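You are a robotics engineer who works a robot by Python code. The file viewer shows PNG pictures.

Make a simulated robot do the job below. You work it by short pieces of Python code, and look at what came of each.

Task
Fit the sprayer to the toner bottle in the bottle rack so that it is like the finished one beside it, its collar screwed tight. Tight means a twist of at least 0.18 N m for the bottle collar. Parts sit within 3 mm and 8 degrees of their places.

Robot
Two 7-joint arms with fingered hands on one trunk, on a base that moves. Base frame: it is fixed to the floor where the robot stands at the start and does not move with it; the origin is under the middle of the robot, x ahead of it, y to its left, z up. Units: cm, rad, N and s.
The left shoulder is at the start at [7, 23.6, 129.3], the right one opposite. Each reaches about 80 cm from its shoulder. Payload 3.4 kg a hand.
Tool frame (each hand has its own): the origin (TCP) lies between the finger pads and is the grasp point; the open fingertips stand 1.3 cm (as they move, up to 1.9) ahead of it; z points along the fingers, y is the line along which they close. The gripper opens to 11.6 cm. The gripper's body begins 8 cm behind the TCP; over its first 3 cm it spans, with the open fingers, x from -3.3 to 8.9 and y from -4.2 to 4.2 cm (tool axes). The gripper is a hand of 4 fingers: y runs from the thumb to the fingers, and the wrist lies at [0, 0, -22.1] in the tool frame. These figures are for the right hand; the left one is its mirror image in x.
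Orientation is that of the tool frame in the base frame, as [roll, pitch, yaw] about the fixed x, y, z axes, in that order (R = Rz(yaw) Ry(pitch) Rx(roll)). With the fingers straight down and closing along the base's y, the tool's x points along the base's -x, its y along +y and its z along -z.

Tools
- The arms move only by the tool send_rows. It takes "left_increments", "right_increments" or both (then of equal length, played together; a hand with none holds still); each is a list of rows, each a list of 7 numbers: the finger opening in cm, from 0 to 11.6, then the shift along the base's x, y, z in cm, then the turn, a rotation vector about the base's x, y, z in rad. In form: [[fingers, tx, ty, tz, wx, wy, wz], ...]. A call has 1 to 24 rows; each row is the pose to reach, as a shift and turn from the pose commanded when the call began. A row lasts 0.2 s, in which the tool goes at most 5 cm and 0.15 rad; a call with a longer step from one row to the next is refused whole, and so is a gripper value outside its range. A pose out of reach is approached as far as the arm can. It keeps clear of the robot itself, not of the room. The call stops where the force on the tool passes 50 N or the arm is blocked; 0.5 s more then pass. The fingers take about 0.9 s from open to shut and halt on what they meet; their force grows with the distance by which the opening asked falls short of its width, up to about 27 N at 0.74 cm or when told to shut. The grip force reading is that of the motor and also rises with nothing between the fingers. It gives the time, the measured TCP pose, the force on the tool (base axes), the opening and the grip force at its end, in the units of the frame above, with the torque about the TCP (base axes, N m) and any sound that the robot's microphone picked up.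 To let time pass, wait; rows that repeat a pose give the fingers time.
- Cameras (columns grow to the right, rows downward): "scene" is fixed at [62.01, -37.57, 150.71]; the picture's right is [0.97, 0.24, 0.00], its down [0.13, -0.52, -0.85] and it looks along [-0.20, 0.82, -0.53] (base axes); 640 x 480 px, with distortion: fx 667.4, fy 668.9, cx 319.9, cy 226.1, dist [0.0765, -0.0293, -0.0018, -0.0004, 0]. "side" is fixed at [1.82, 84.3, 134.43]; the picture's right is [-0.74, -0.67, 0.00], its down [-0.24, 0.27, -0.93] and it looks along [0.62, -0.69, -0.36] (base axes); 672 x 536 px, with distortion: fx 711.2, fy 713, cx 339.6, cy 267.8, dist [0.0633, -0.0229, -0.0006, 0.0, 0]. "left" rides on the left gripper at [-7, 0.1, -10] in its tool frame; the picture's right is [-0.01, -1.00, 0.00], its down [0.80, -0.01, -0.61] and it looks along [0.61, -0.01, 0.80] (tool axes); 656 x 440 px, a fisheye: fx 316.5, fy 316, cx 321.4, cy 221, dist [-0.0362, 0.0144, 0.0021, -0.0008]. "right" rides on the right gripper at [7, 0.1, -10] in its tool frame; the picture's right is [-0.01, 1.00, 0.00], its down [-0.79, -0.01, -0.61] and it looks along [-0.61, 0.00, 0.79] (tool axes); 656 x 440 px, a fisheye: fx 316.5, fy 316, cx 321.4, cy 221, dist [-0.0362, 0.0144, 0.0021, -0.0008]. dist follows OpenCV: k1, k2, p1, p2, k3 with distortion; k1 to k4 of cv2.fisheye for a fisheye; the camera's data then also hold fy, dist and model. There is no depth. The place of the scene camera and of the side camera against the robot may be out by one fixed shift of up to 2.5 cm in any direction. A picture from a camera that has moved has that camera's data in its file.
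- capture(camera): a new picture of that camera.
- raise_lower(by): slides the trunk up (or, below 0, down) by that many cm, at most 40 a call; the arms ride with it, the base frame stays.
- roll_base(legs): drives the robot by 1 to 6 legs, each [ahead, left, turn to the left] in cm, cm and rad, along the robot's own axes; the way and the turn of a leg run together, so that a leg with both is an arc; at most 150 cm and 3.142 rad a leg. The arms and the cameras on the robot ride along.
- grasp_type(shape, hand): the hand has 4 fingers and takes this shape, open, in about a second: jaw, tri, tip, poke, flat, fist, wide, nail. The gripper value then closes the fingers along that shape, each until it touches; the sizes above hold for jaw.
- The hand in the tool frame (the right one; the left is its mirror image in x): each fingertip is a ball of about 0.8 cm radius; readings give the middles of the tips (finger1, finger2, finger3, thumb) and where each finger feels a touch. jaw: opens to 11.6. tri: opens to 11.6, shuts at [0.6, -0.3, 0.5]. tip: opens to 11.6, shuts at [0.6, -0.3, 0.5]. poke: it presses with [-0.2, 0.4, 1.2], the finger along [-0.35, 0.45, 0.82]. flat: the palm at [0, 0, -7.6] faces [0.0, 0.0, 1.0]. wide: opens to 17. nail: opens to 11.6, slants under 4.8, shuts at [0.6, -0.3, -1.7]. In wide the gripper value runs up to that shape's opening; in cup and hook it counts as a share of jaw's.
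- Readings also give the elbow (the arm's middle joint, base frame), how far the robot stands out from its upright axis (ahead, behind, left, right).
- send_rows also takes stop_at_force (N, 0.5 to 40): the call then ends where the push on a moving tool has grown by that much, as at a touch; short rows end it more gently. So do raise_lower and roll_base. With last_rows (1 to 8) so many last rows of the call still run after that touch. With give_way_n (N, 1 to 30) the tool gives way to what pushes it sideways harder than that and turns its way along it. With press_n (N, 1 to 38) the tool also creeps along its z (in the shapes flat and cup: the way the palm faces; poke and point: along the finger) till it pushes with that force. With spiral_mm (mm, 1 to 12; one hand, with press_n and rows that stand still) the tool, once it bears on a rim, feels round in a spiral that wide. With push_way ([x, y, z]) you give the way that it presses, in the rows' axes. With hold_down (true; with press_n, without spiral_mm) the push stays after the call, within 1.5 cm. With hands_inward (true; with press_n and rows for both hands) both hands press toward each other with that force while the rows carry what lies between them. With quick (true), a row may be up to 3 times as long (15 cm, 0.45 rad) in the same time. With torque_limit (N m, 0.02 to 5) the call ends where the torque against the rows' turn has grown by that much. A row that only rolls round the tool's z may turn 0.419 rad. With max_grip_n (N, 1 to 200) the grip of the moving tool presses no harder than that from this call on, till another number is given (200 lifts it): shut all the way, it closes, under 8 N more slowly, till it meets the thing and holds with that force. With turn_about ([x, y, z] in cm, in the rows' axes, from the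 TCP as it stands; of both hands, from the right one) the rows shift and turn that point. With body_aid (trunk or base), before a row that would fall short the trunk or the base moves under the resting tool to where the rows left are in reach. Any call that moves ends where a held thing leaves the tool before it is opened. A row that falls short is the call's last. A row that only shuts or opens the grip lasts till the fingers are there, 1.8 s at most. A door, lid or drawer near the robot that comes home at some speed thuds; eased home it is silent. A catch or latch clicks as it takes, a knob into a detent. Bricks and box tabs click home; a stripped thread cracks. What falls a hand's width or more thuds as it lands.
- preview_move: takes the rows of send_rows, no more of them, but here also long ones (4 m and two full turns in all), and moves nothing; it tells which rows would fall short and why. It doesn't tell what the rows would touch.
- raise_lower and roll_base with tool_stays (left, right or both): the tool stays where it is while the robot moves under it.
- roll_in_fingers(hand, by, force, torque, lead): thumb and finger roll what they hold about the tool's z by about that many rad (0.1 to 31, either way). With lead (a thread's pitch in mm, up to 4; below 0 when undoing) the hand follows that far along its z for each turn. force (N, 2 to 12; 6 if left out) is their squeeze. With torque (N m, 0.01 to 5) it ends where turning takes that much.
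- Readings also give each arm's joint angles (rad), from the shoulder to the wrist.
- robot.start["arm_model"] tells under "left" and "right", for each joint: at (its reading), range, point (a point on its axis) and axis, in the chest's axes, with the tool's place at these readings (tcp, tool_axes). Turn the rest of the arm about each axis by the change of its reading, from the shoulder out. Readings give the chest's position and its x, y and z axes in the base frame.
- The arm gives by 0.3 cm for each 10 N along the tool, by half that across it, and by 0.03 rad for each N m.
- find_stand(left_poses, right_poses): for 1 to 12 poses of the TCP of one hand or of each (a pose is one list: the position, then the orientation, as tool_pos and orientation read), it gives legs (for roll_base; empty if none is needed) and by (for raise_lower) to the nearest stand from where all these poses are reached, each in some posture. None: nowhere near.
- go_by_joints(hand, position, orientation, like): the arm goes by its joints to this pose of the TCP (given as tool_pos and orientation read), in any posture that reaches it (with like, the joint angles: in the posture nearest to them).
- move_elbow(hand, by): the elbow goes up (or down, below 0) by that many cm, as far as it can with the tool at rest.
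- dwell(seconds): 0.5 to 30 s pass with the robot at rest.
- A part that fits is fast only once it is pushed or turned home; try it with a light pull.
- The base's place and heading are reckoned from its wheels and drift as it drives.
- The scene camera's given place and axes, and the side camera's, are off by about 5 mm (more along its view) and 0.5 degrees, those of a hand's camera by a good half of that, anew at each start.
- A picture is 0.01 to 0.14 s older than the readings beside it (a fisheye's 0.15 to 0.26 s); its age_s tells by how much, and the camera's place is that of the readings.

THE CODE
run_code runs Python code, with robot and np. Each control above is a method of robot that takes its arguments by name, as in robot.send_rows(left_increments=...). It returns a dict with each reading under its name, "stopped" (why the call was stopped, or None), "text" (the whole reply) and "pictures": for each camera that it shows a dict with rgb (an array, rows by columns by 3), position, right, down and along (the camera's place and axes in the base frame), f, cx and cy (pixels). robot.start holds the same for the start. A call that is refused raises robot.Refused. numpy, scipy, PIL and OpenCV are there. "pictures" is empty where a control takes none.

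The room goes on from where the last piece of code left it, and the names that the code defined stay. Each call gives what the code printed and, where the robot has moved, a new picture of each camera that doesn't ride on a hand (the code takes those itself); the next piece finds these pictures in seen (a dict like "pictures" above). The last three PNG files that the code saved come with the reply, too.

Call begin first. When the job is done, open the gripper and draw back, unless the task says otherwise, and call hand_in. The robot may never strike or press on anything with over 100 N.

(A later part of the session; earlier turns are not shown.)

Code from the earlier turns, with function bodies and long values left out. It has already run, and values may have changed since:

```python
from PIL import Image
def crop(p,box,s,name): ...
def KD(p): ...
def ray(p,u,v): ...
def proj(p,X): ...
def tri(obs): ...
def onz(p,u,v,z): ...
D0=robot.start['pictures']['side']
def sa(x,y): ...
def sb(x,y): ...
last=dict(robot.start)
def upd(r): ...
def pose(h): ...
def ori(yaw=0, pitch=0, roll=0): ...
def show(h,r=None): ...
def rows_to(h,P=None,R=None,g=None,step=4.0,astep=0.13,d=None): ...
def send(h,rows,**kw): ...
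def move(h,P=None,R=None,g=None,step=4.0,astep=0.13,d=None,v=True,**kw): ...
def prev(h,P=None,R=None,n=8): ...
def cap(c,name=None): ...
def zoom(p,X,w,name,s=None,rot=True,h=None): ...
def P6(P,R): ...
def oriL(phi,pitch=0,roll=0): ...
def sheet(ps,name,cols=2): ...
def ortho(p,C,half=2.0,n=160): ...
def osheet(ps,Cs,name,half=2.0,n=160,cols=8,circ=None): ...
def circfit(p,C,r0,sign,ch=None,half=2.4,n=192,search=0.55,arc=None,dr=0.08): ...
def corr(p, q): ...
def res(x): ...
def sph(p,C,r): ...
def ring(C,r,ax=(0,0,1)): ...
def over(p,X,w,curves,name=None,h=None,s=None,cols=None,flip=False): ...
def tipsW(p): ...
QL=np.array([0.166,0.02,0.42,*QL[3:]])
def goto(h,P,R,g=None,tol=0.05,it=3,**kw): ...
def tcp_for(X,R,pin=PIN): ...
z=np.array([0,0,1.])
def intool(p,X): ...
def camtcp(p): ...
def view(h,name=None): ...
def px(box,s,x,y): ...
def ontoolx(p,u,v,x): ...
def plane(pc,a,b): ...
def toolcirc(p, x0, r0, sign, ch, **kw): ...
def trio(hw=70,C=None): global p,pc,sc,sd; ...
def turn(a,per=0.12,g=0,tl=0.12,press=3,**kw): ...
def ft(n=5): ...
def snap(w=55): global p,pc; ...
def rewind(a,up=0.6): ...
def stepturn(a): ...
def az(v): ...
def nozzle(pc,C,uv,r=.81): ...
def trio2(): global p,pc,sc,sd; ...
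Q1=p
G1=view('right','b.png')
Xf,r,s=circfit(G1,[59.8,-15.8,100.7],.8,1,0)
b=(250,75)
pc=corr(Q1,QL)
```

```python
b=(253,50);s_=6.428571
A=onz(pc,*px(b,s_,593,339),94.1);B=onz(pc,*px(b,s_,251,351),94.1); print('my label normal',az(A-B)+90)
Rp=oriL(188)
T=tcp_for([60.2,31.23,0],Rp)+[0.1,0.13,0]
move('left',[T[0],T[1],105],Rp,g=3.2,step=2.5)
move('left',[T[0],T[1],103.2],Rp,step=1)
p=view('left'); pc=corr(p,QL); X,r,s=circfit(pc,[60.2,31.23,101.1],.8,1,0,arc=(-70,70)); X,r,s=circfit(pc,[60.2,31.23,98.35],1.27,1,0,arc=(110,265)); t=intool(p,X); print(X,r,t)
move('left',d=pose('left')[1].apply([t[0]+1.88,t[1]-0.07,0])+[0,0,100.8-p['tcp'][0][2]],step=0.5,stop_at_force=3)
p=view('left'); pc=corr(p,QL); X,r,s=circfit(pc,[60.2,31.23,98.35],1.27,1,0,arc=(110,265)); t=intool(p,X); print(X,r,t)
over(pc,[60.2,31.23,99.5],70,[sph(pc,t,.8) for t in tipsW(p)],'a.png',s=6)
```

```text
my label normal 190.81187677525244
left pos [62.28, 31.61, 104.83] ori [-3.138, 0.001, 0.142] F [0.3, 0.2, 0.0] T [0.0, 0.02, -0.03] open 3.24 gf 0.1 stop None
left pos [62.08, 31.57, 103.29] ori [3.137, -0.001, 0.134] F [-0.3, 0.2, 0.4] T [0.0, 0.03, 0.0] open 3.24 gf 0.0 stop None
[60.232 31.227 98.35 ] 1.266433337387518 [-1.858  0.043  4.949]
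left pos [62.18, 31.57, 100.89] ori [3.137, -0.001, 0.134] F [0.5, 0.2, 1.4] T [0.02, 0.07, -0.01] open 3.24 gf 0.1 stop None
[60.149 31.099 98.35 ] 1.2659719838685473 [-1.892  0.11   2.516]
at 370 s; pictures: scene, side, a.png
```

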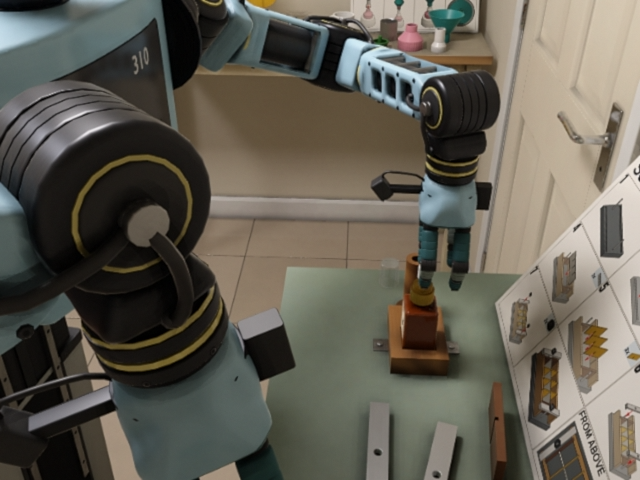

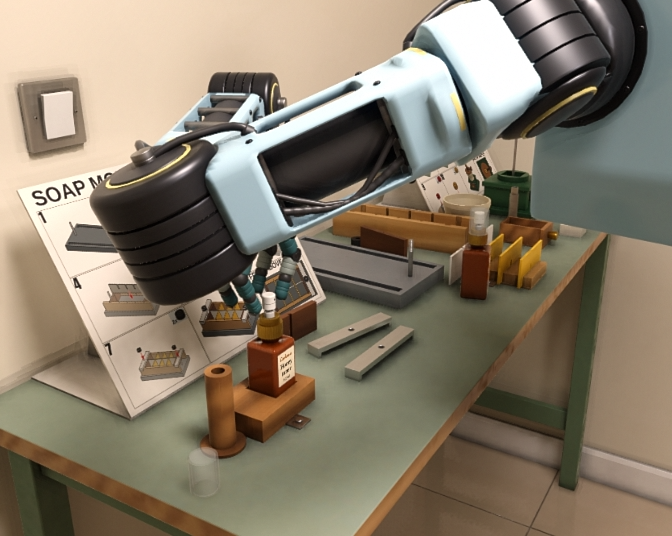

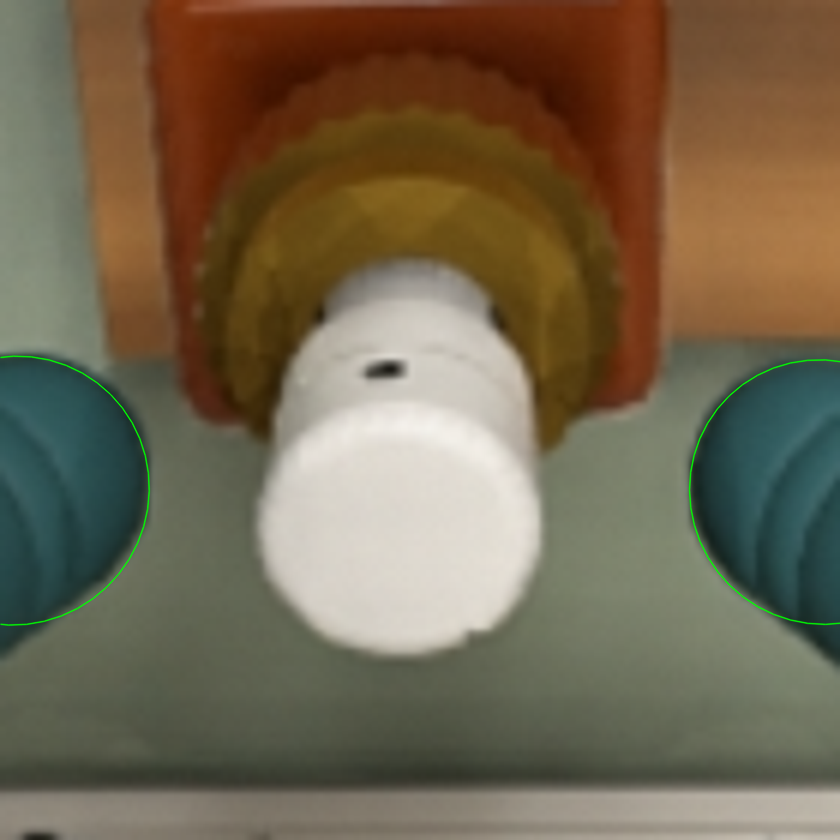

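```python
move('left',d=pose('left')[1].apply([0,0.05,0]))
send('left',[[2.1,0,0,0,0,0,0]]*2,max_grip_n=7)
send('left',[[0,0,0,0,0,0,0]]*3,max_grip_n=7); print(last['left_fingertips'],last['left_touch']); ft(2)
p=view('left'); pc=corr(p,QL); i1=over(pc,[60.2,31.23,99.5],55,[],s=6)
ta=[float(v) for v in pose('left')[1].apply([-1.88,0.07,0.45])]
r=send('left',[[0,0,0,0,0,0,-0.085*(i+1)/4] for i in range(4)],turn_about=ta,torque_limit=0.08); show('left'); ft(3)
p=view('left'); pc=corr(p,QL); i2=over(pc,[60.2,31.23,99.5],55,[],s=6)
Image.fromarray(np.hstack([i1,i2])).save('a.png'); print(np.degrees(p['tcp'][1].as_euler('xyz')))
```

```text
left pos [62.18, 31.56, 100.89] ori [3.137, -0.001, 0.134] F [-0.8, 0.0, -0.5] T [-0.02, -0.01, 0.02] open 3.24 gf 0.1 stop None
[[-1.95, 1.39, 0.41], [1.93, 0.73, 0.43], [1.85, -0.32, 0.37], [-1.93, -1.26, 0.39]] [[-1.8, 0.75, 0.44], None, None, [-2.0, -0.73, 0.33]]
F [ 0.    -0.03   0.195] T [0.01 0.01 0.01] +- [0.014 0.014 0.007]
left pos [62.09, 31.32, 100.77] ori [3.138, 0.0, 0.057] F [0.4, 0.4, -0.9] T [0.0, -0.03, 0.0] open 0.77 gf 6.6 stop None
F [ 0.01   0.287 -0.117] T [-0.01  -0.027  0.007] +- [0.005 0.01  0.015]
[179.815   0.012   3.22 ]
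at 378 s; pictures: scene, side, a.png
```

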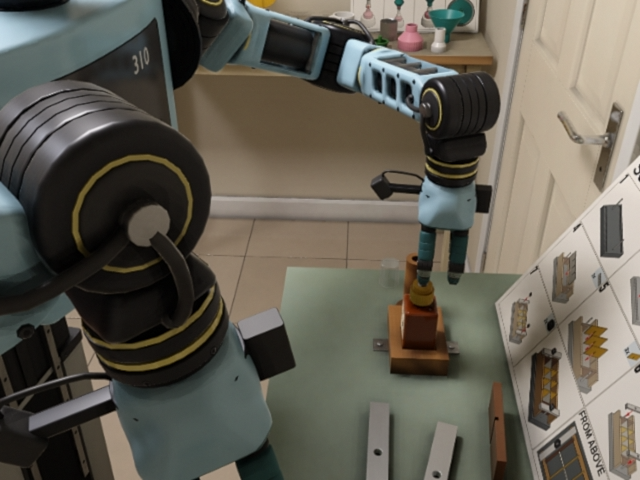

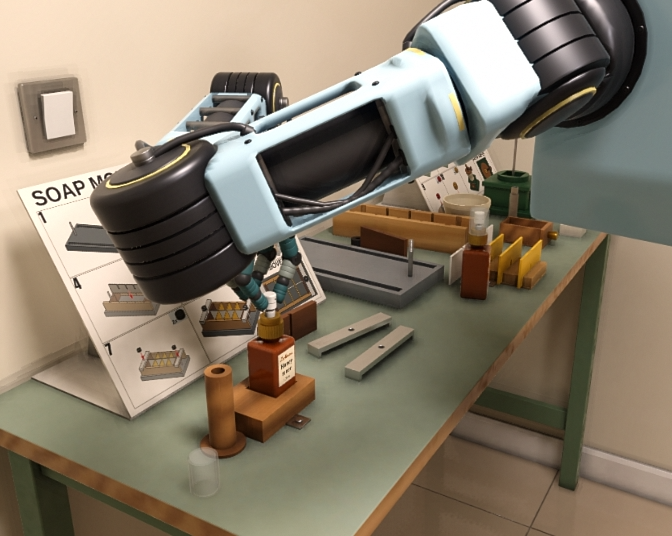

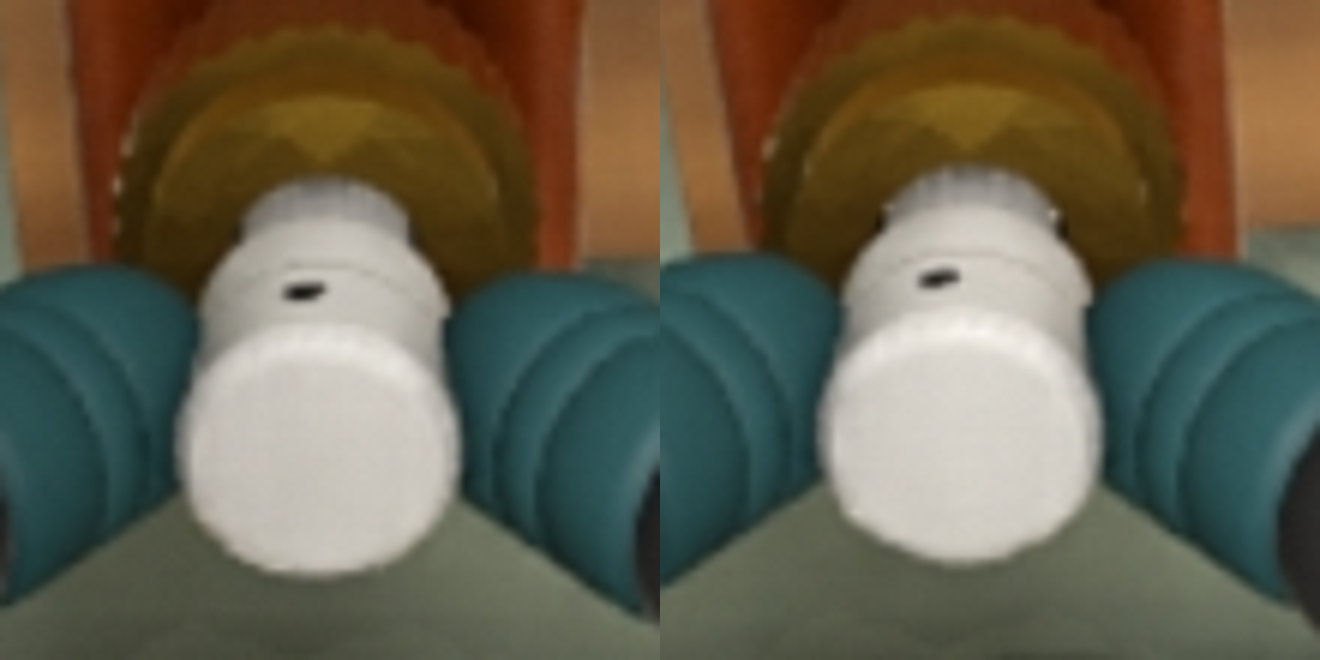

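```python
send('left',[[0,0,0,0,0,0,0]]*2,max_grip_n=13)
ta=[float(v) for v in pose('left')[1].apply([-1.88,0.07,0.45])]
r=send('left',[[0,0,0,0,0,0,-0.07*(i+1)/4] for i in range(4)],turn_about=ta,torque_limit=0.06); show('left'); ft(4)
p=view('left'); pc=corr(p,QL); i1=over(pc,[60.2,31.23,99.5],55,[],s=6); print(np.degrees(p['tcp'][1].as_euler('xyz')))
send('left',[[1.2,0,0,0,0,0,0],[2.0,0,0,0,0,0,0],[3.4,0,0,0,0,0,0],[3.4,0,0,0,0,0,0]])
move('left',d=[0,0,3.5],step=1)
move('left',[57,30.9,104],oriL(188,14),g=6)
p=view('left'); pc=corr(p,QL); Q2=p
Image.fromarray(i1).save('b.png')
print(zoom(pc,[59.5,31.2,96.5],80,'a.png',s=6)); print('cam az',az(pc['position']-np.array([60.2,31.22,0])))
```

```text
left pos [62.16, 31.33, 100.81] ori [3.14, 0.002, -0.013] F [-0.3, 0.6, 0.1] T [0.0, -0.05, 0.03] open 0.76 gf 13.0 stop None
F [-0.035  0.035  0.045] T [ 0.005 -0.023  0.022] +- [0.008 0.004 0.007]
[179.828   0.139  -0.821]
left pos [62.18, 31.37, 104.33] ori [3.14, 0.002, -0.013] F [0.2, 0.8, -0.4] T [0.03, 0.0, -0.02] open 3.43 gf 0.1 stop None
left pos [56.95, 30.89, 104.14] ori [-3.138, -0.251, 0.136] F [0.3, -0.6, 0.1] T [-0.03, -0.02, -0.01] open 5.91 gf 0.0 stop None
a.png box (242, 65, 402, 225) s 6
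((242, 65, 402, 225), 6)
cam az 188.36247881219973
at 387 s; pictures: scene, side, b.png, a.png
```

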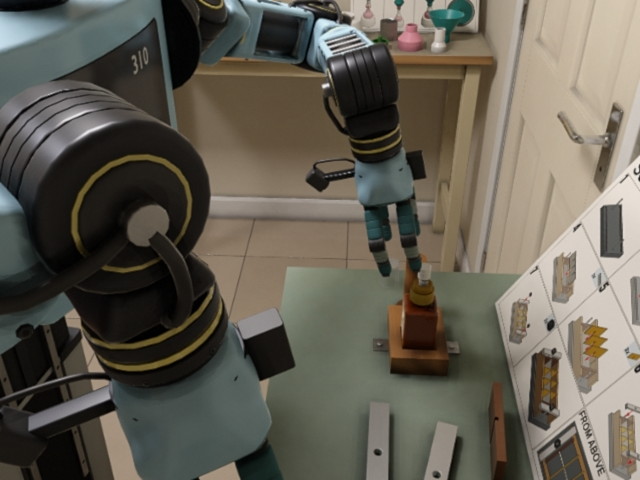

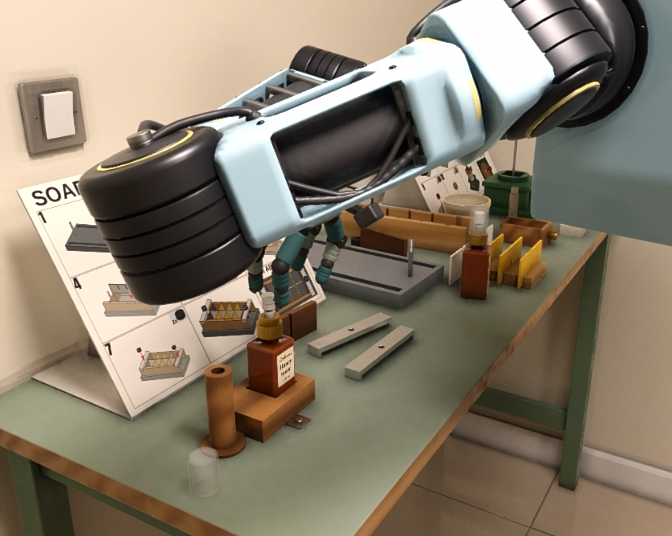

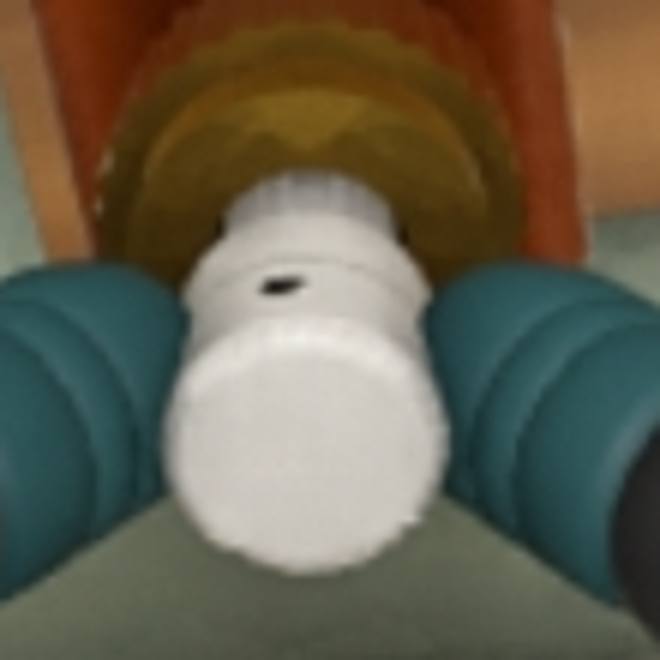

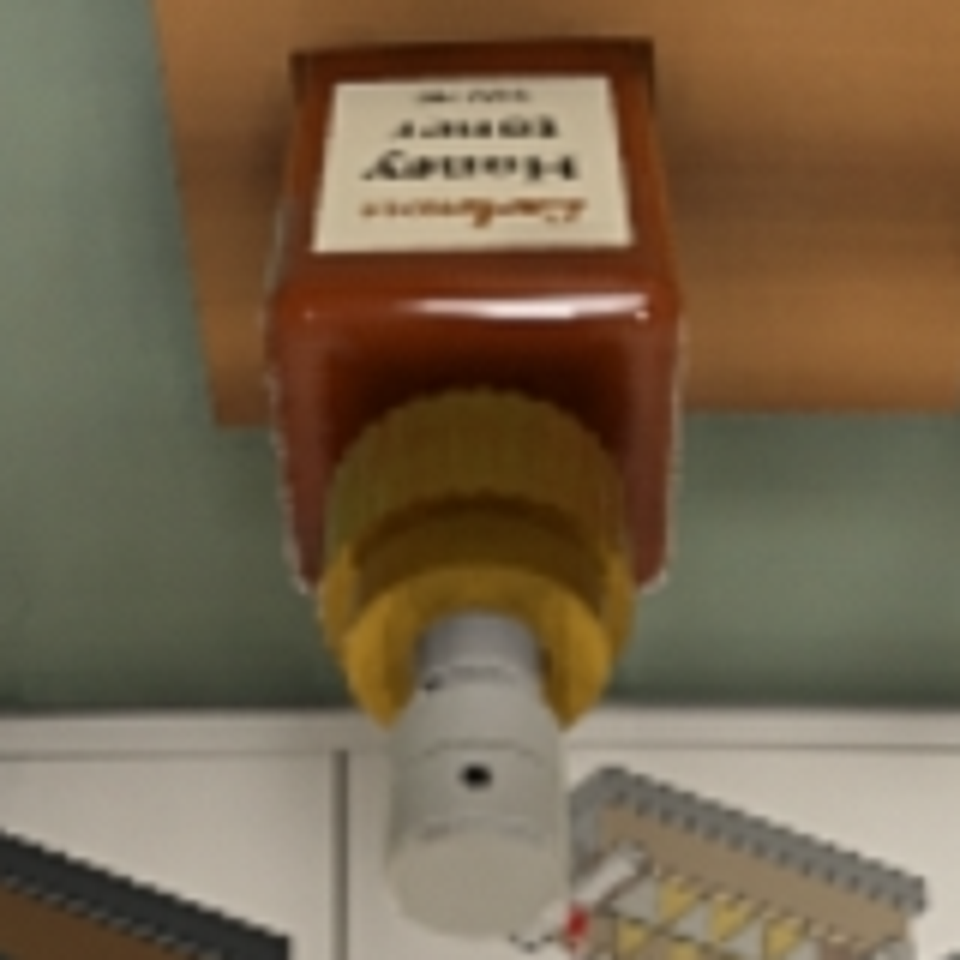

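```python
move('left',[52,40,107],oriL(150,5),g=4)
move('left',[53,48,101],oriL(126,0))
move('left',[51.5,50,96],oriL(126,0),step=2)
p=view('left'); pc=corr(p,QL); C1=pc
CP=np.array([53.8,46.95,89.8])
i1=over(pc,CP-z*2,50,[ring(CP,1.5),ring(CP-z*3.9,1.5)],s=7)
move('left',[53.6,47.2,95],oriL(126,0),step=2)
p=view('left'); pc=corr(p,QL); C2=pc
i2=over(pc,CP-z*2,50,[ring(CP,1.5),ring(CP-z*3.9,1.5)],s=7)
Image.fromarray(np.hstack([i1,i2])).save('a.png')
crop(D0,(170,430,240,510),10,'b.png'); print(last['left_elbow'],last['left_joint angles'])
```

```text
left pos [56.89, 31.61, 104.12] ori [-3.14, -0.228, 0.08] F [0.3, -0.3, -1.5] T [-0.01, 0.0, 0.03] open 4.05 gf 0.0 stop None
left pos [52.8, 47.8, 101.09] ori [-3.141, -0.006, -0.943] F [-0.8, 1.0, -0.2] T [0.01, 0.0, 0.01] open 3.89 gf 0.0 stop None
left pos [51.64, 50.21, 95.77] ori [-3.139, 0.005, -0.941] F [-0.2, -0.7, 0.1] T [0.0, -0.02, 0.0] open 3.89 gf 0.2 stop None
left pos [53.43, 47.18, 95.14] ori [3.141, -0.001, -0.942] F [0.7, -0.1, 0.3] T [0.03, 0.02, -0.02] open 3.89 gf 0.1 stop None
[29.51, 61.49, 130.1] [0.567, 1.663, -1.047, 2.231, -1.813, 1.145, 1.267]
at 393 s; pictures: scene, side, a.png, b.png
```

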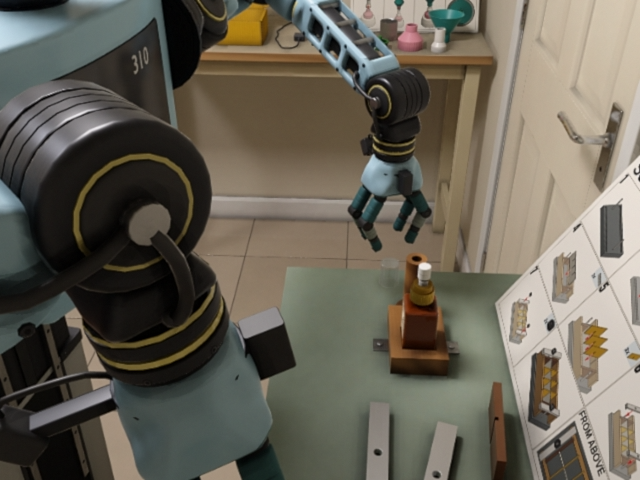

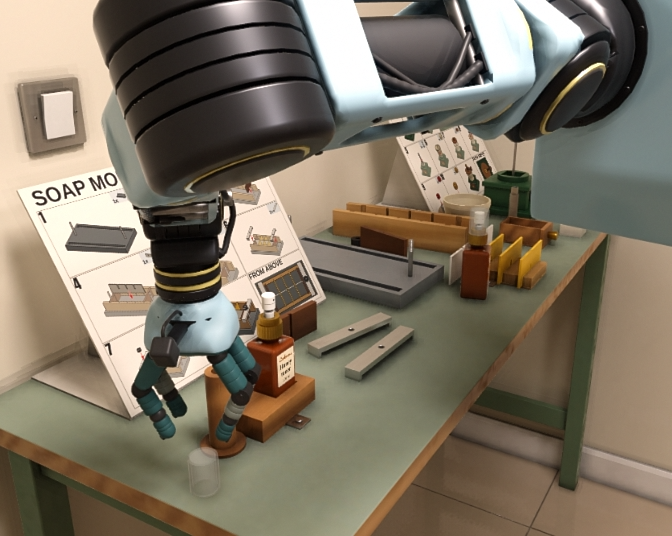

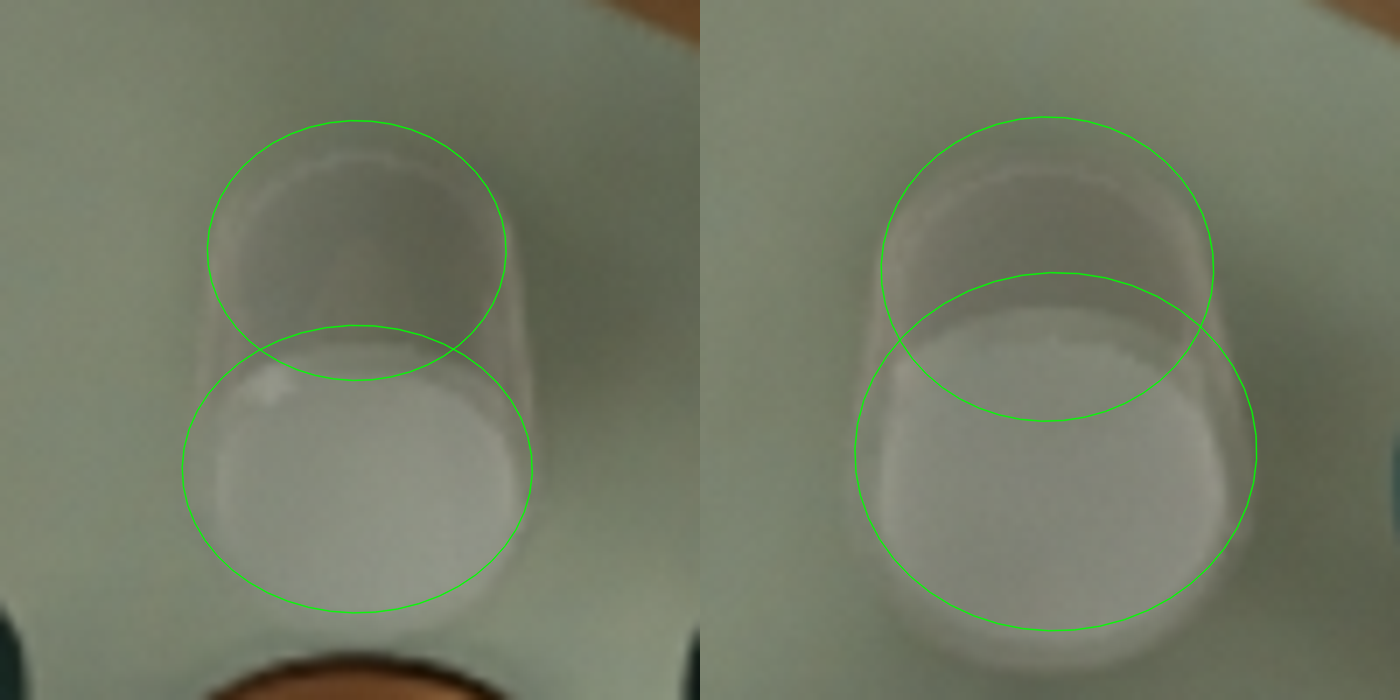

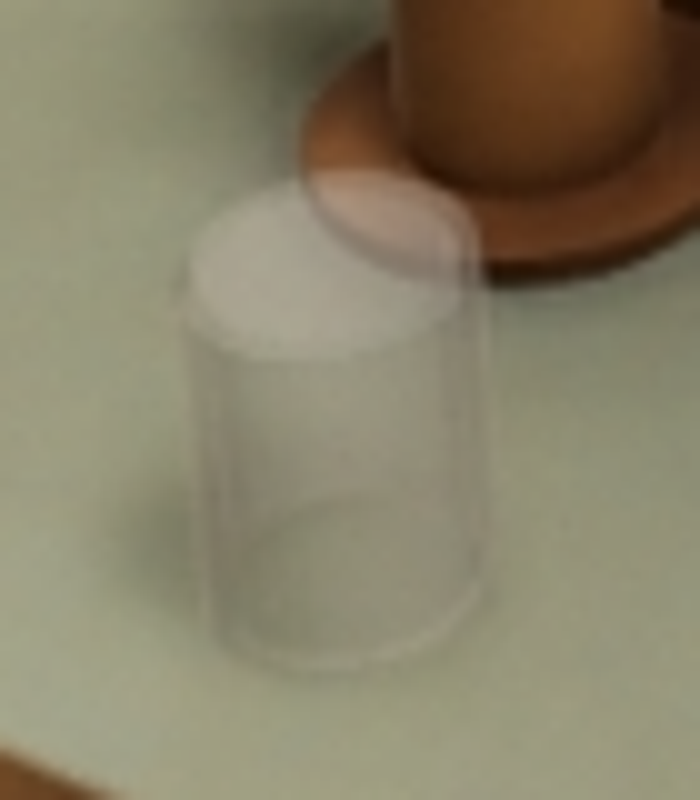

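```python
_move=move
def move(h,P=None,R=None,**kw):
    p0=pose(h)[0]; r=_move(h,P,R,**kw)
    tgt=np.array(P,float) if P is not None else p0+np.array(kw.get('d',[0,0,0]),float)
    if not r['stopped'] and np.linalg.norm(pose(h)[0]-tgt)>1.2: raise RuntimeError('fell short: '+r['text'][-300:])
    return r
def enh(im):
    a=im.astype(float); m=np.median(a.reshape(-1,3),0); return np.clip((a-m)*3.5+128,0,255).astype(np.uint8)
CP=np.array([53.88,46.8,90.0])
move('left',d=np.r_[(CP-p['tcp'][0])[:2],-2.8],step=1,stop_at_force=3)
p=view('left'); pc=corr(p,QL); print(p['tcp'][0],intool(p,CP))
pe=dict(pc); pe['rgb']=enh(pc['rgb'][100:220,270:370]); big=pc['rgb'].copy(); big[100:220,270:370]=pe['rgb']; pe['rgb']=big
over(pe,CP-z*1,70,[ring(CP,1.48),ring(CP-z*4.0,1.48)],'a.png',s=6)
```

```text
left pos [53.97, 47.02, 92.41] ori [3.141, -0.001, -0.944] F [0.3, -0.3, -0.1] T [0.01, -0.01, -0.02] open 3.89 gf 0.1 stop None
[54.03  46.895 92.357] [-0.017  0.179  2.356]
at 395 s; pictures: scene, side, a.png
```

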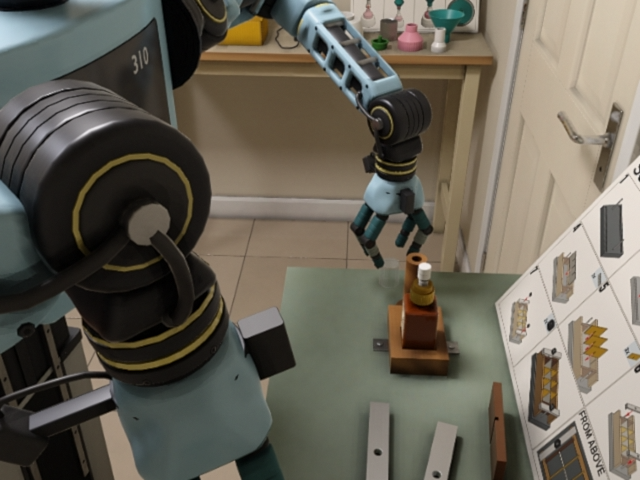

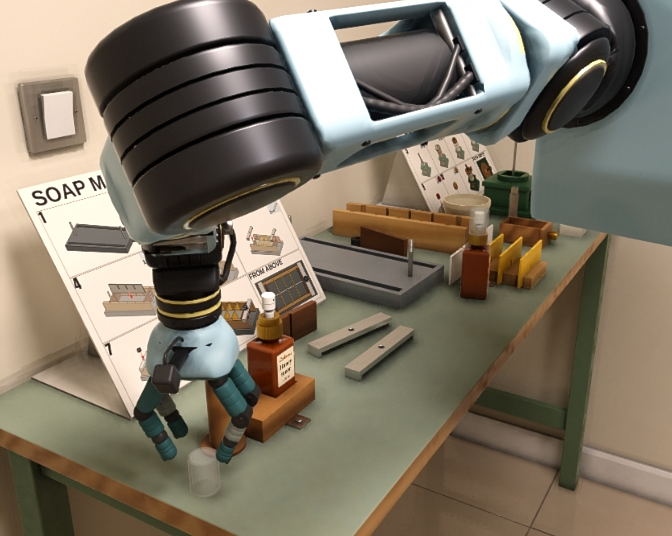

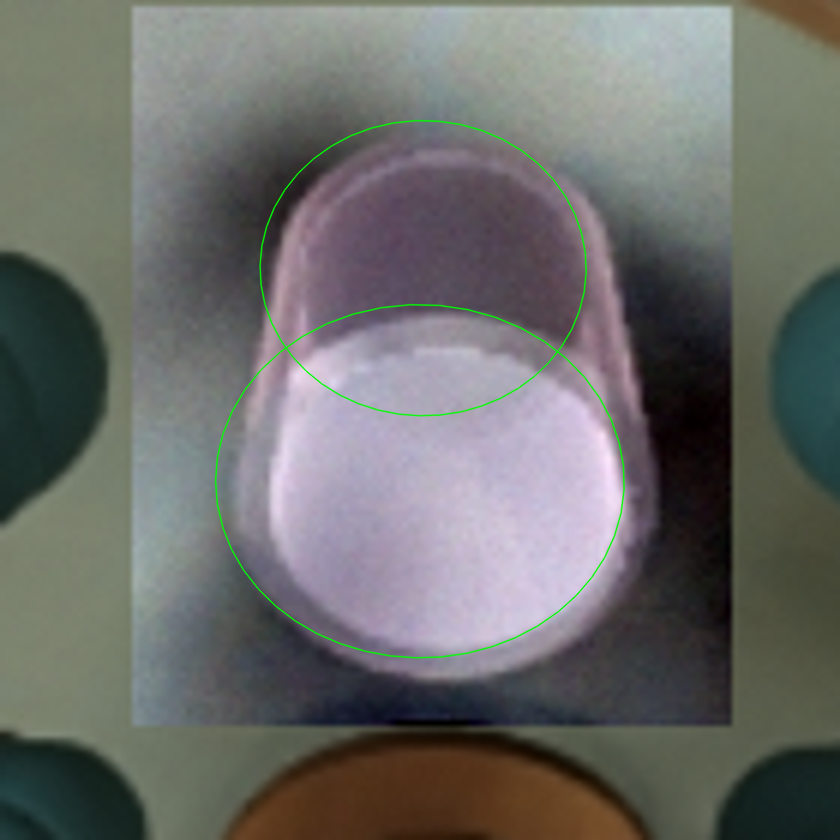

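```python
move('left',d=pose('left')[1].apply([0.08,-0.06,3.2]),step=0.5,stop_at_force=3)
def capview(w=75,s=5,zt=-0.9):
    global p,pc
    p=view('left'); pc=corr(p,QL); C=p['tcp'][0]+p['tcp'][1].apply([0.05,0.05,zt])
    pe=dict(pc); a=pc['rgb'].astype(float); m=np.median(a[150:270,290:350].reshape(-1,3),0); pe['rgb']=np.clip((a-m)*2+128,0,255).astype(np.uint8)
    return over(pe,C-z*1,w,[ring(C,1.53),ring(C-z*4,1.53)],s=s)
i1=capview(80); print(p['tcp'][0])
send('left',[[2.0,0,0,0,0,0,0]]*3,max_grip_n=9)
send('left',[[0,0,0,0,0,0,0]]*4,max_grip_n=9); print(last['left_fingertips'],last['left_touch'],last['left_mean force'],last['left_finger_force'],last['left_opening'])
i2=capview(80)
Image.fromarray(np.hstack([i1,i2])).save('a.png')
sd=cap('side'); crop(sd,(150,410,260,510),8,'c.png')
```

```text
left pos [54.11, 46.96, 89.24] ori [3.141, -0.001, -0.942] F [0.2, -0.6, 0.2] T [0.01, 0.01, 0.03] open 3.89 gf 0.0 stop None
[53.976 46.811 89.181]
[[-1.87, 0.72, 0.44], [1.82, 0.7, 0.17], [1.9, -0.86, 0.43], [-1.88, -0.52, 0.2]] [[-1.48, 0.51, 0.27], [1.56, 0.33, 0.21], [1.39, -0.6, 0.43], None] [-0.12, 0.05, 0.02] 9.7 0.49
at 402 s; pictures: scene, side, a.png, c.png
```

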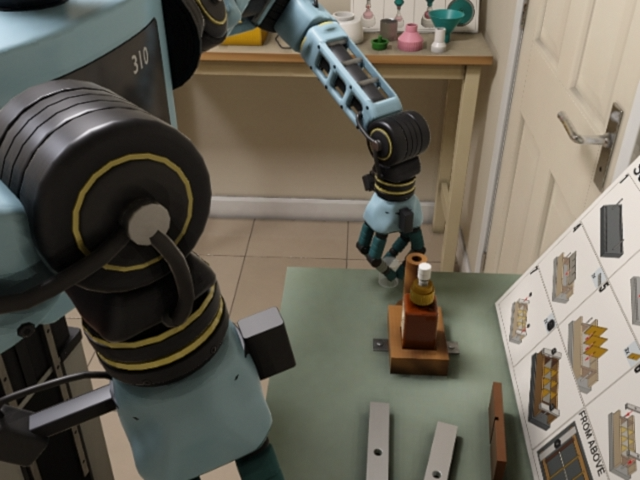

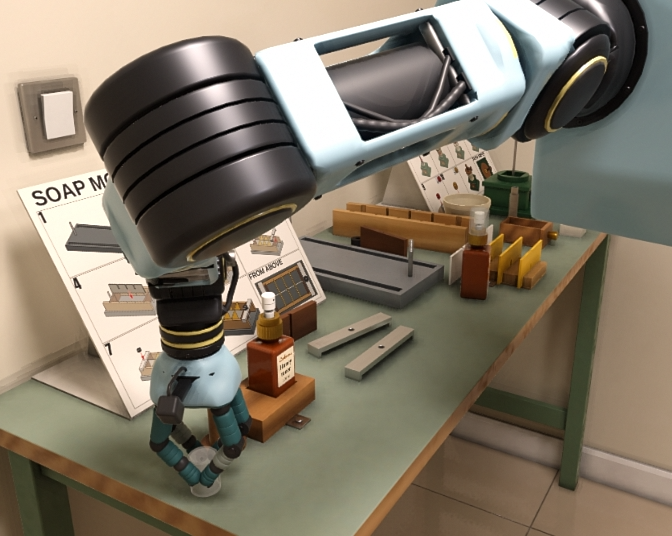

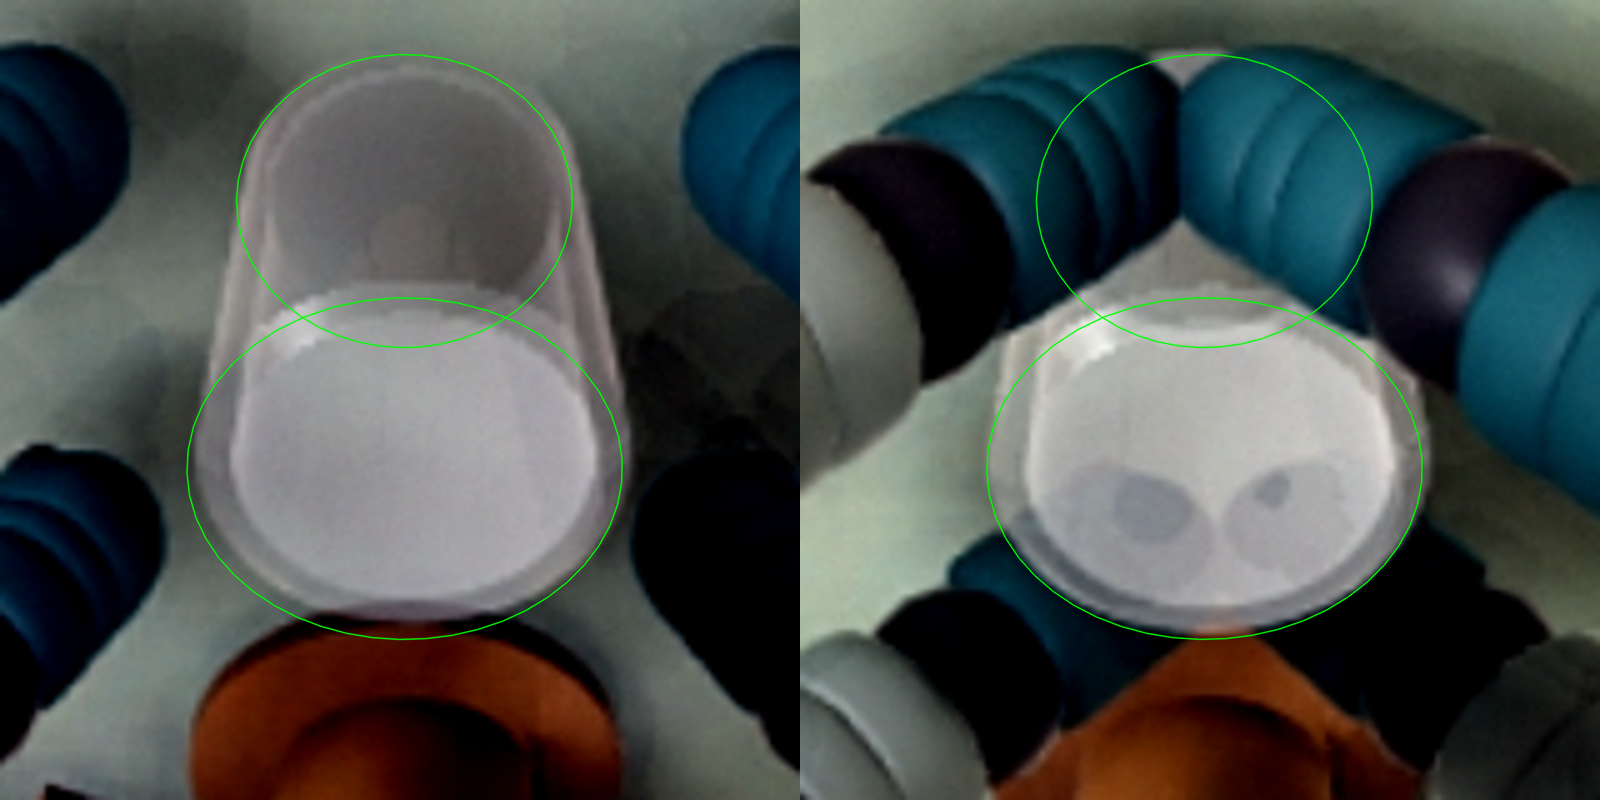

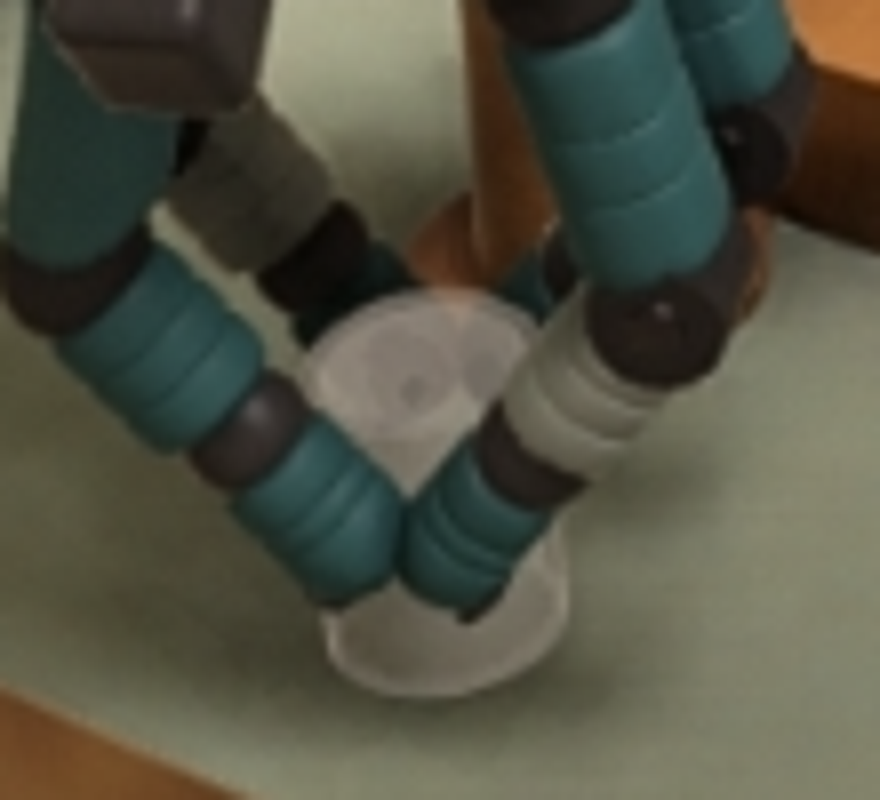

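```python
move('left',d=[0,0,3],step=0.6); print(last['left_fingertips'],last['left_touch'],last['left_finger_force'])
i1=capview(80); Image.fromarray(i1).save('a.png')
sd=cap('side'); crop(sd,(150,400,260,510),8,'c.png')
```

```text
left pos [54.23, 46.77, 92.12] ori [3.141, -0.001, -0.944] F [-0.2, 0.4, -0.3] T [0.02, -0.01, -0.02] open 0.49 gf 9.1 stop None
[[-1.87, 0.72, 0.44], [1.82, 0.7, 0.17], [1.9, -0.86, 0.43], [-1.88, -0.52, 0.2]] [[-1.5, 0.49, 0.29], [1.55, 0.33, 0.18], [1.4, -0.6, 0.49], None] 9.1
at 403 s; pictures: scene, side, a.png, c.png
```

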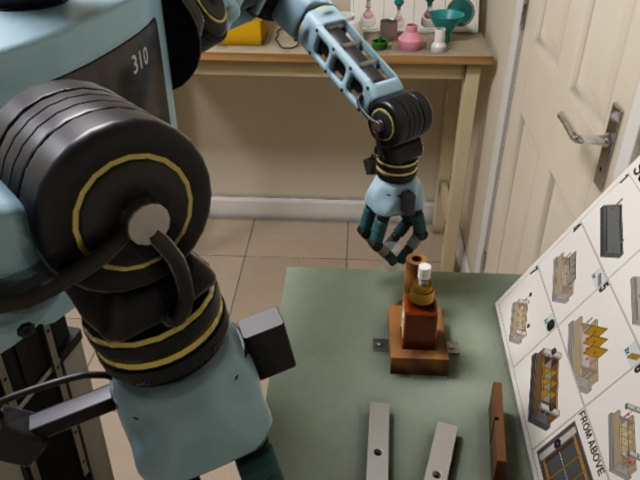

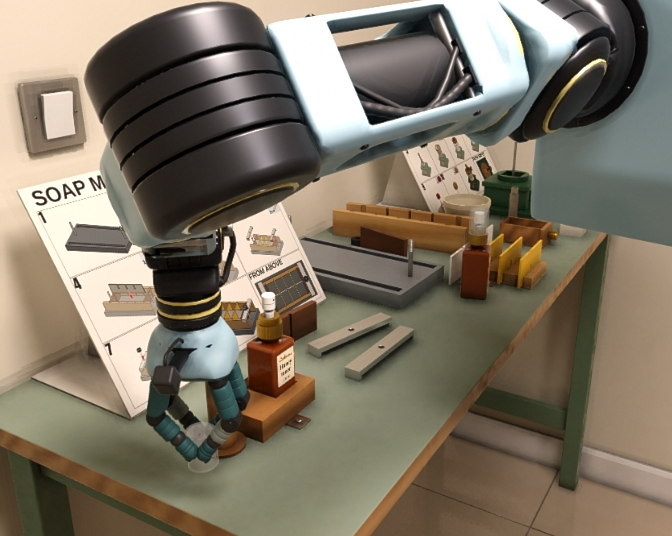

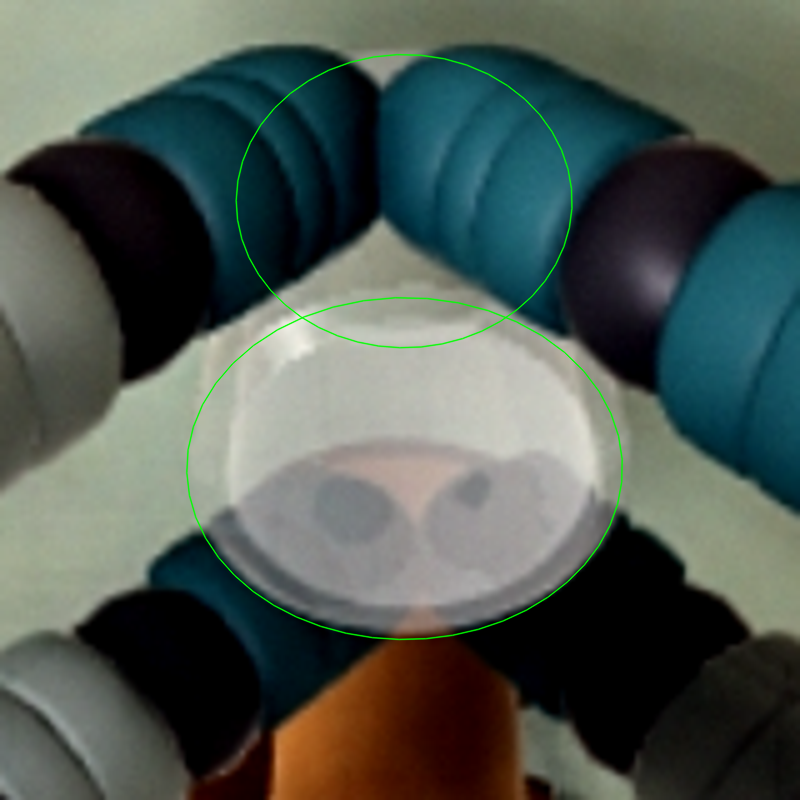

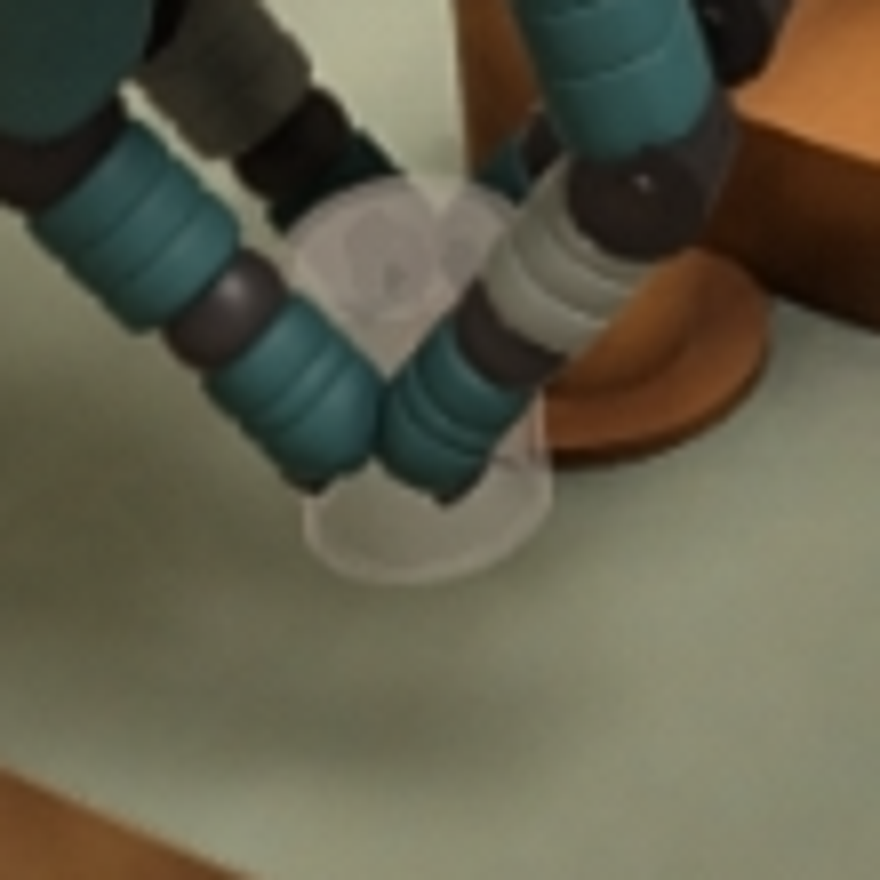

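```python
move('left',d=[0,0,16],step=2.5)
Rs=oriL(180)
move('left',[58,38,108.5],oriL(155),step=2.5)
move('left',[60.3,31.35,108.5],Rs,step=2.5)
move('left',[60.3,31.35,108.2],Rs,step=2.5)
i1=capview(80)
X,r,s=circfit(pc,[60.2,31.23,98.35],1.27,1,0,arc=(110,265)); t=intool(p,X); print(X,r,t,p['tcp'][0],np.degrees(p['tcp'][1].as_euler('xyz')))
i2=over(pc,X,50,[ring(X,1.27)],s=8)
Image.fromarray(np.hstack([i1,i2])).save('a.png')
sd=cap('side'); crop(sd,(230,230,310,350),8,'c.png'); sc=cap('scene'); crop(sc,(390,200,470,320),8,'b.png')
```

```text
left pos [54.29, 46.83, 108.15] ori [-3.14, -0.001, -0.942] F [0.4, 0.2, 0.3] T [0.01, 0.0, -0.02] open 0.53 gf 8.9 stop None
left pos [57.97, 38.14, 108.43] ori [3.136, 0.004, -0.44] F [-0.9, -0.2, 0.2] T [-0.02, 0.0, 0.01] open 0.53 gf 9.3 stop None
left pos [60.15, 31.37, 108.64] ori [-3.14, -0.007, -0.001] F [-0.1, 0.3, 0.6] T [0.01, -0.03, -0.04] open 0.53 gf 8.8 stop None
left pos [60.31, 31.16, 108.04] ori [-3.141, 0.001, 0.0] F [0.2, -0.3, 0.0] T [0.02, 0.0, -0.03] open 0.53 gf 9.3 stop None
[60.181 31.269 98.35 ] 1.250127525602948 [-0.033 -0.115  9.737] [ 60.232  31.152 108.087] [-179.988    0.104   -0.005]
at 410 s; pictures: scene, side, a.png, c.png, b.png
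```

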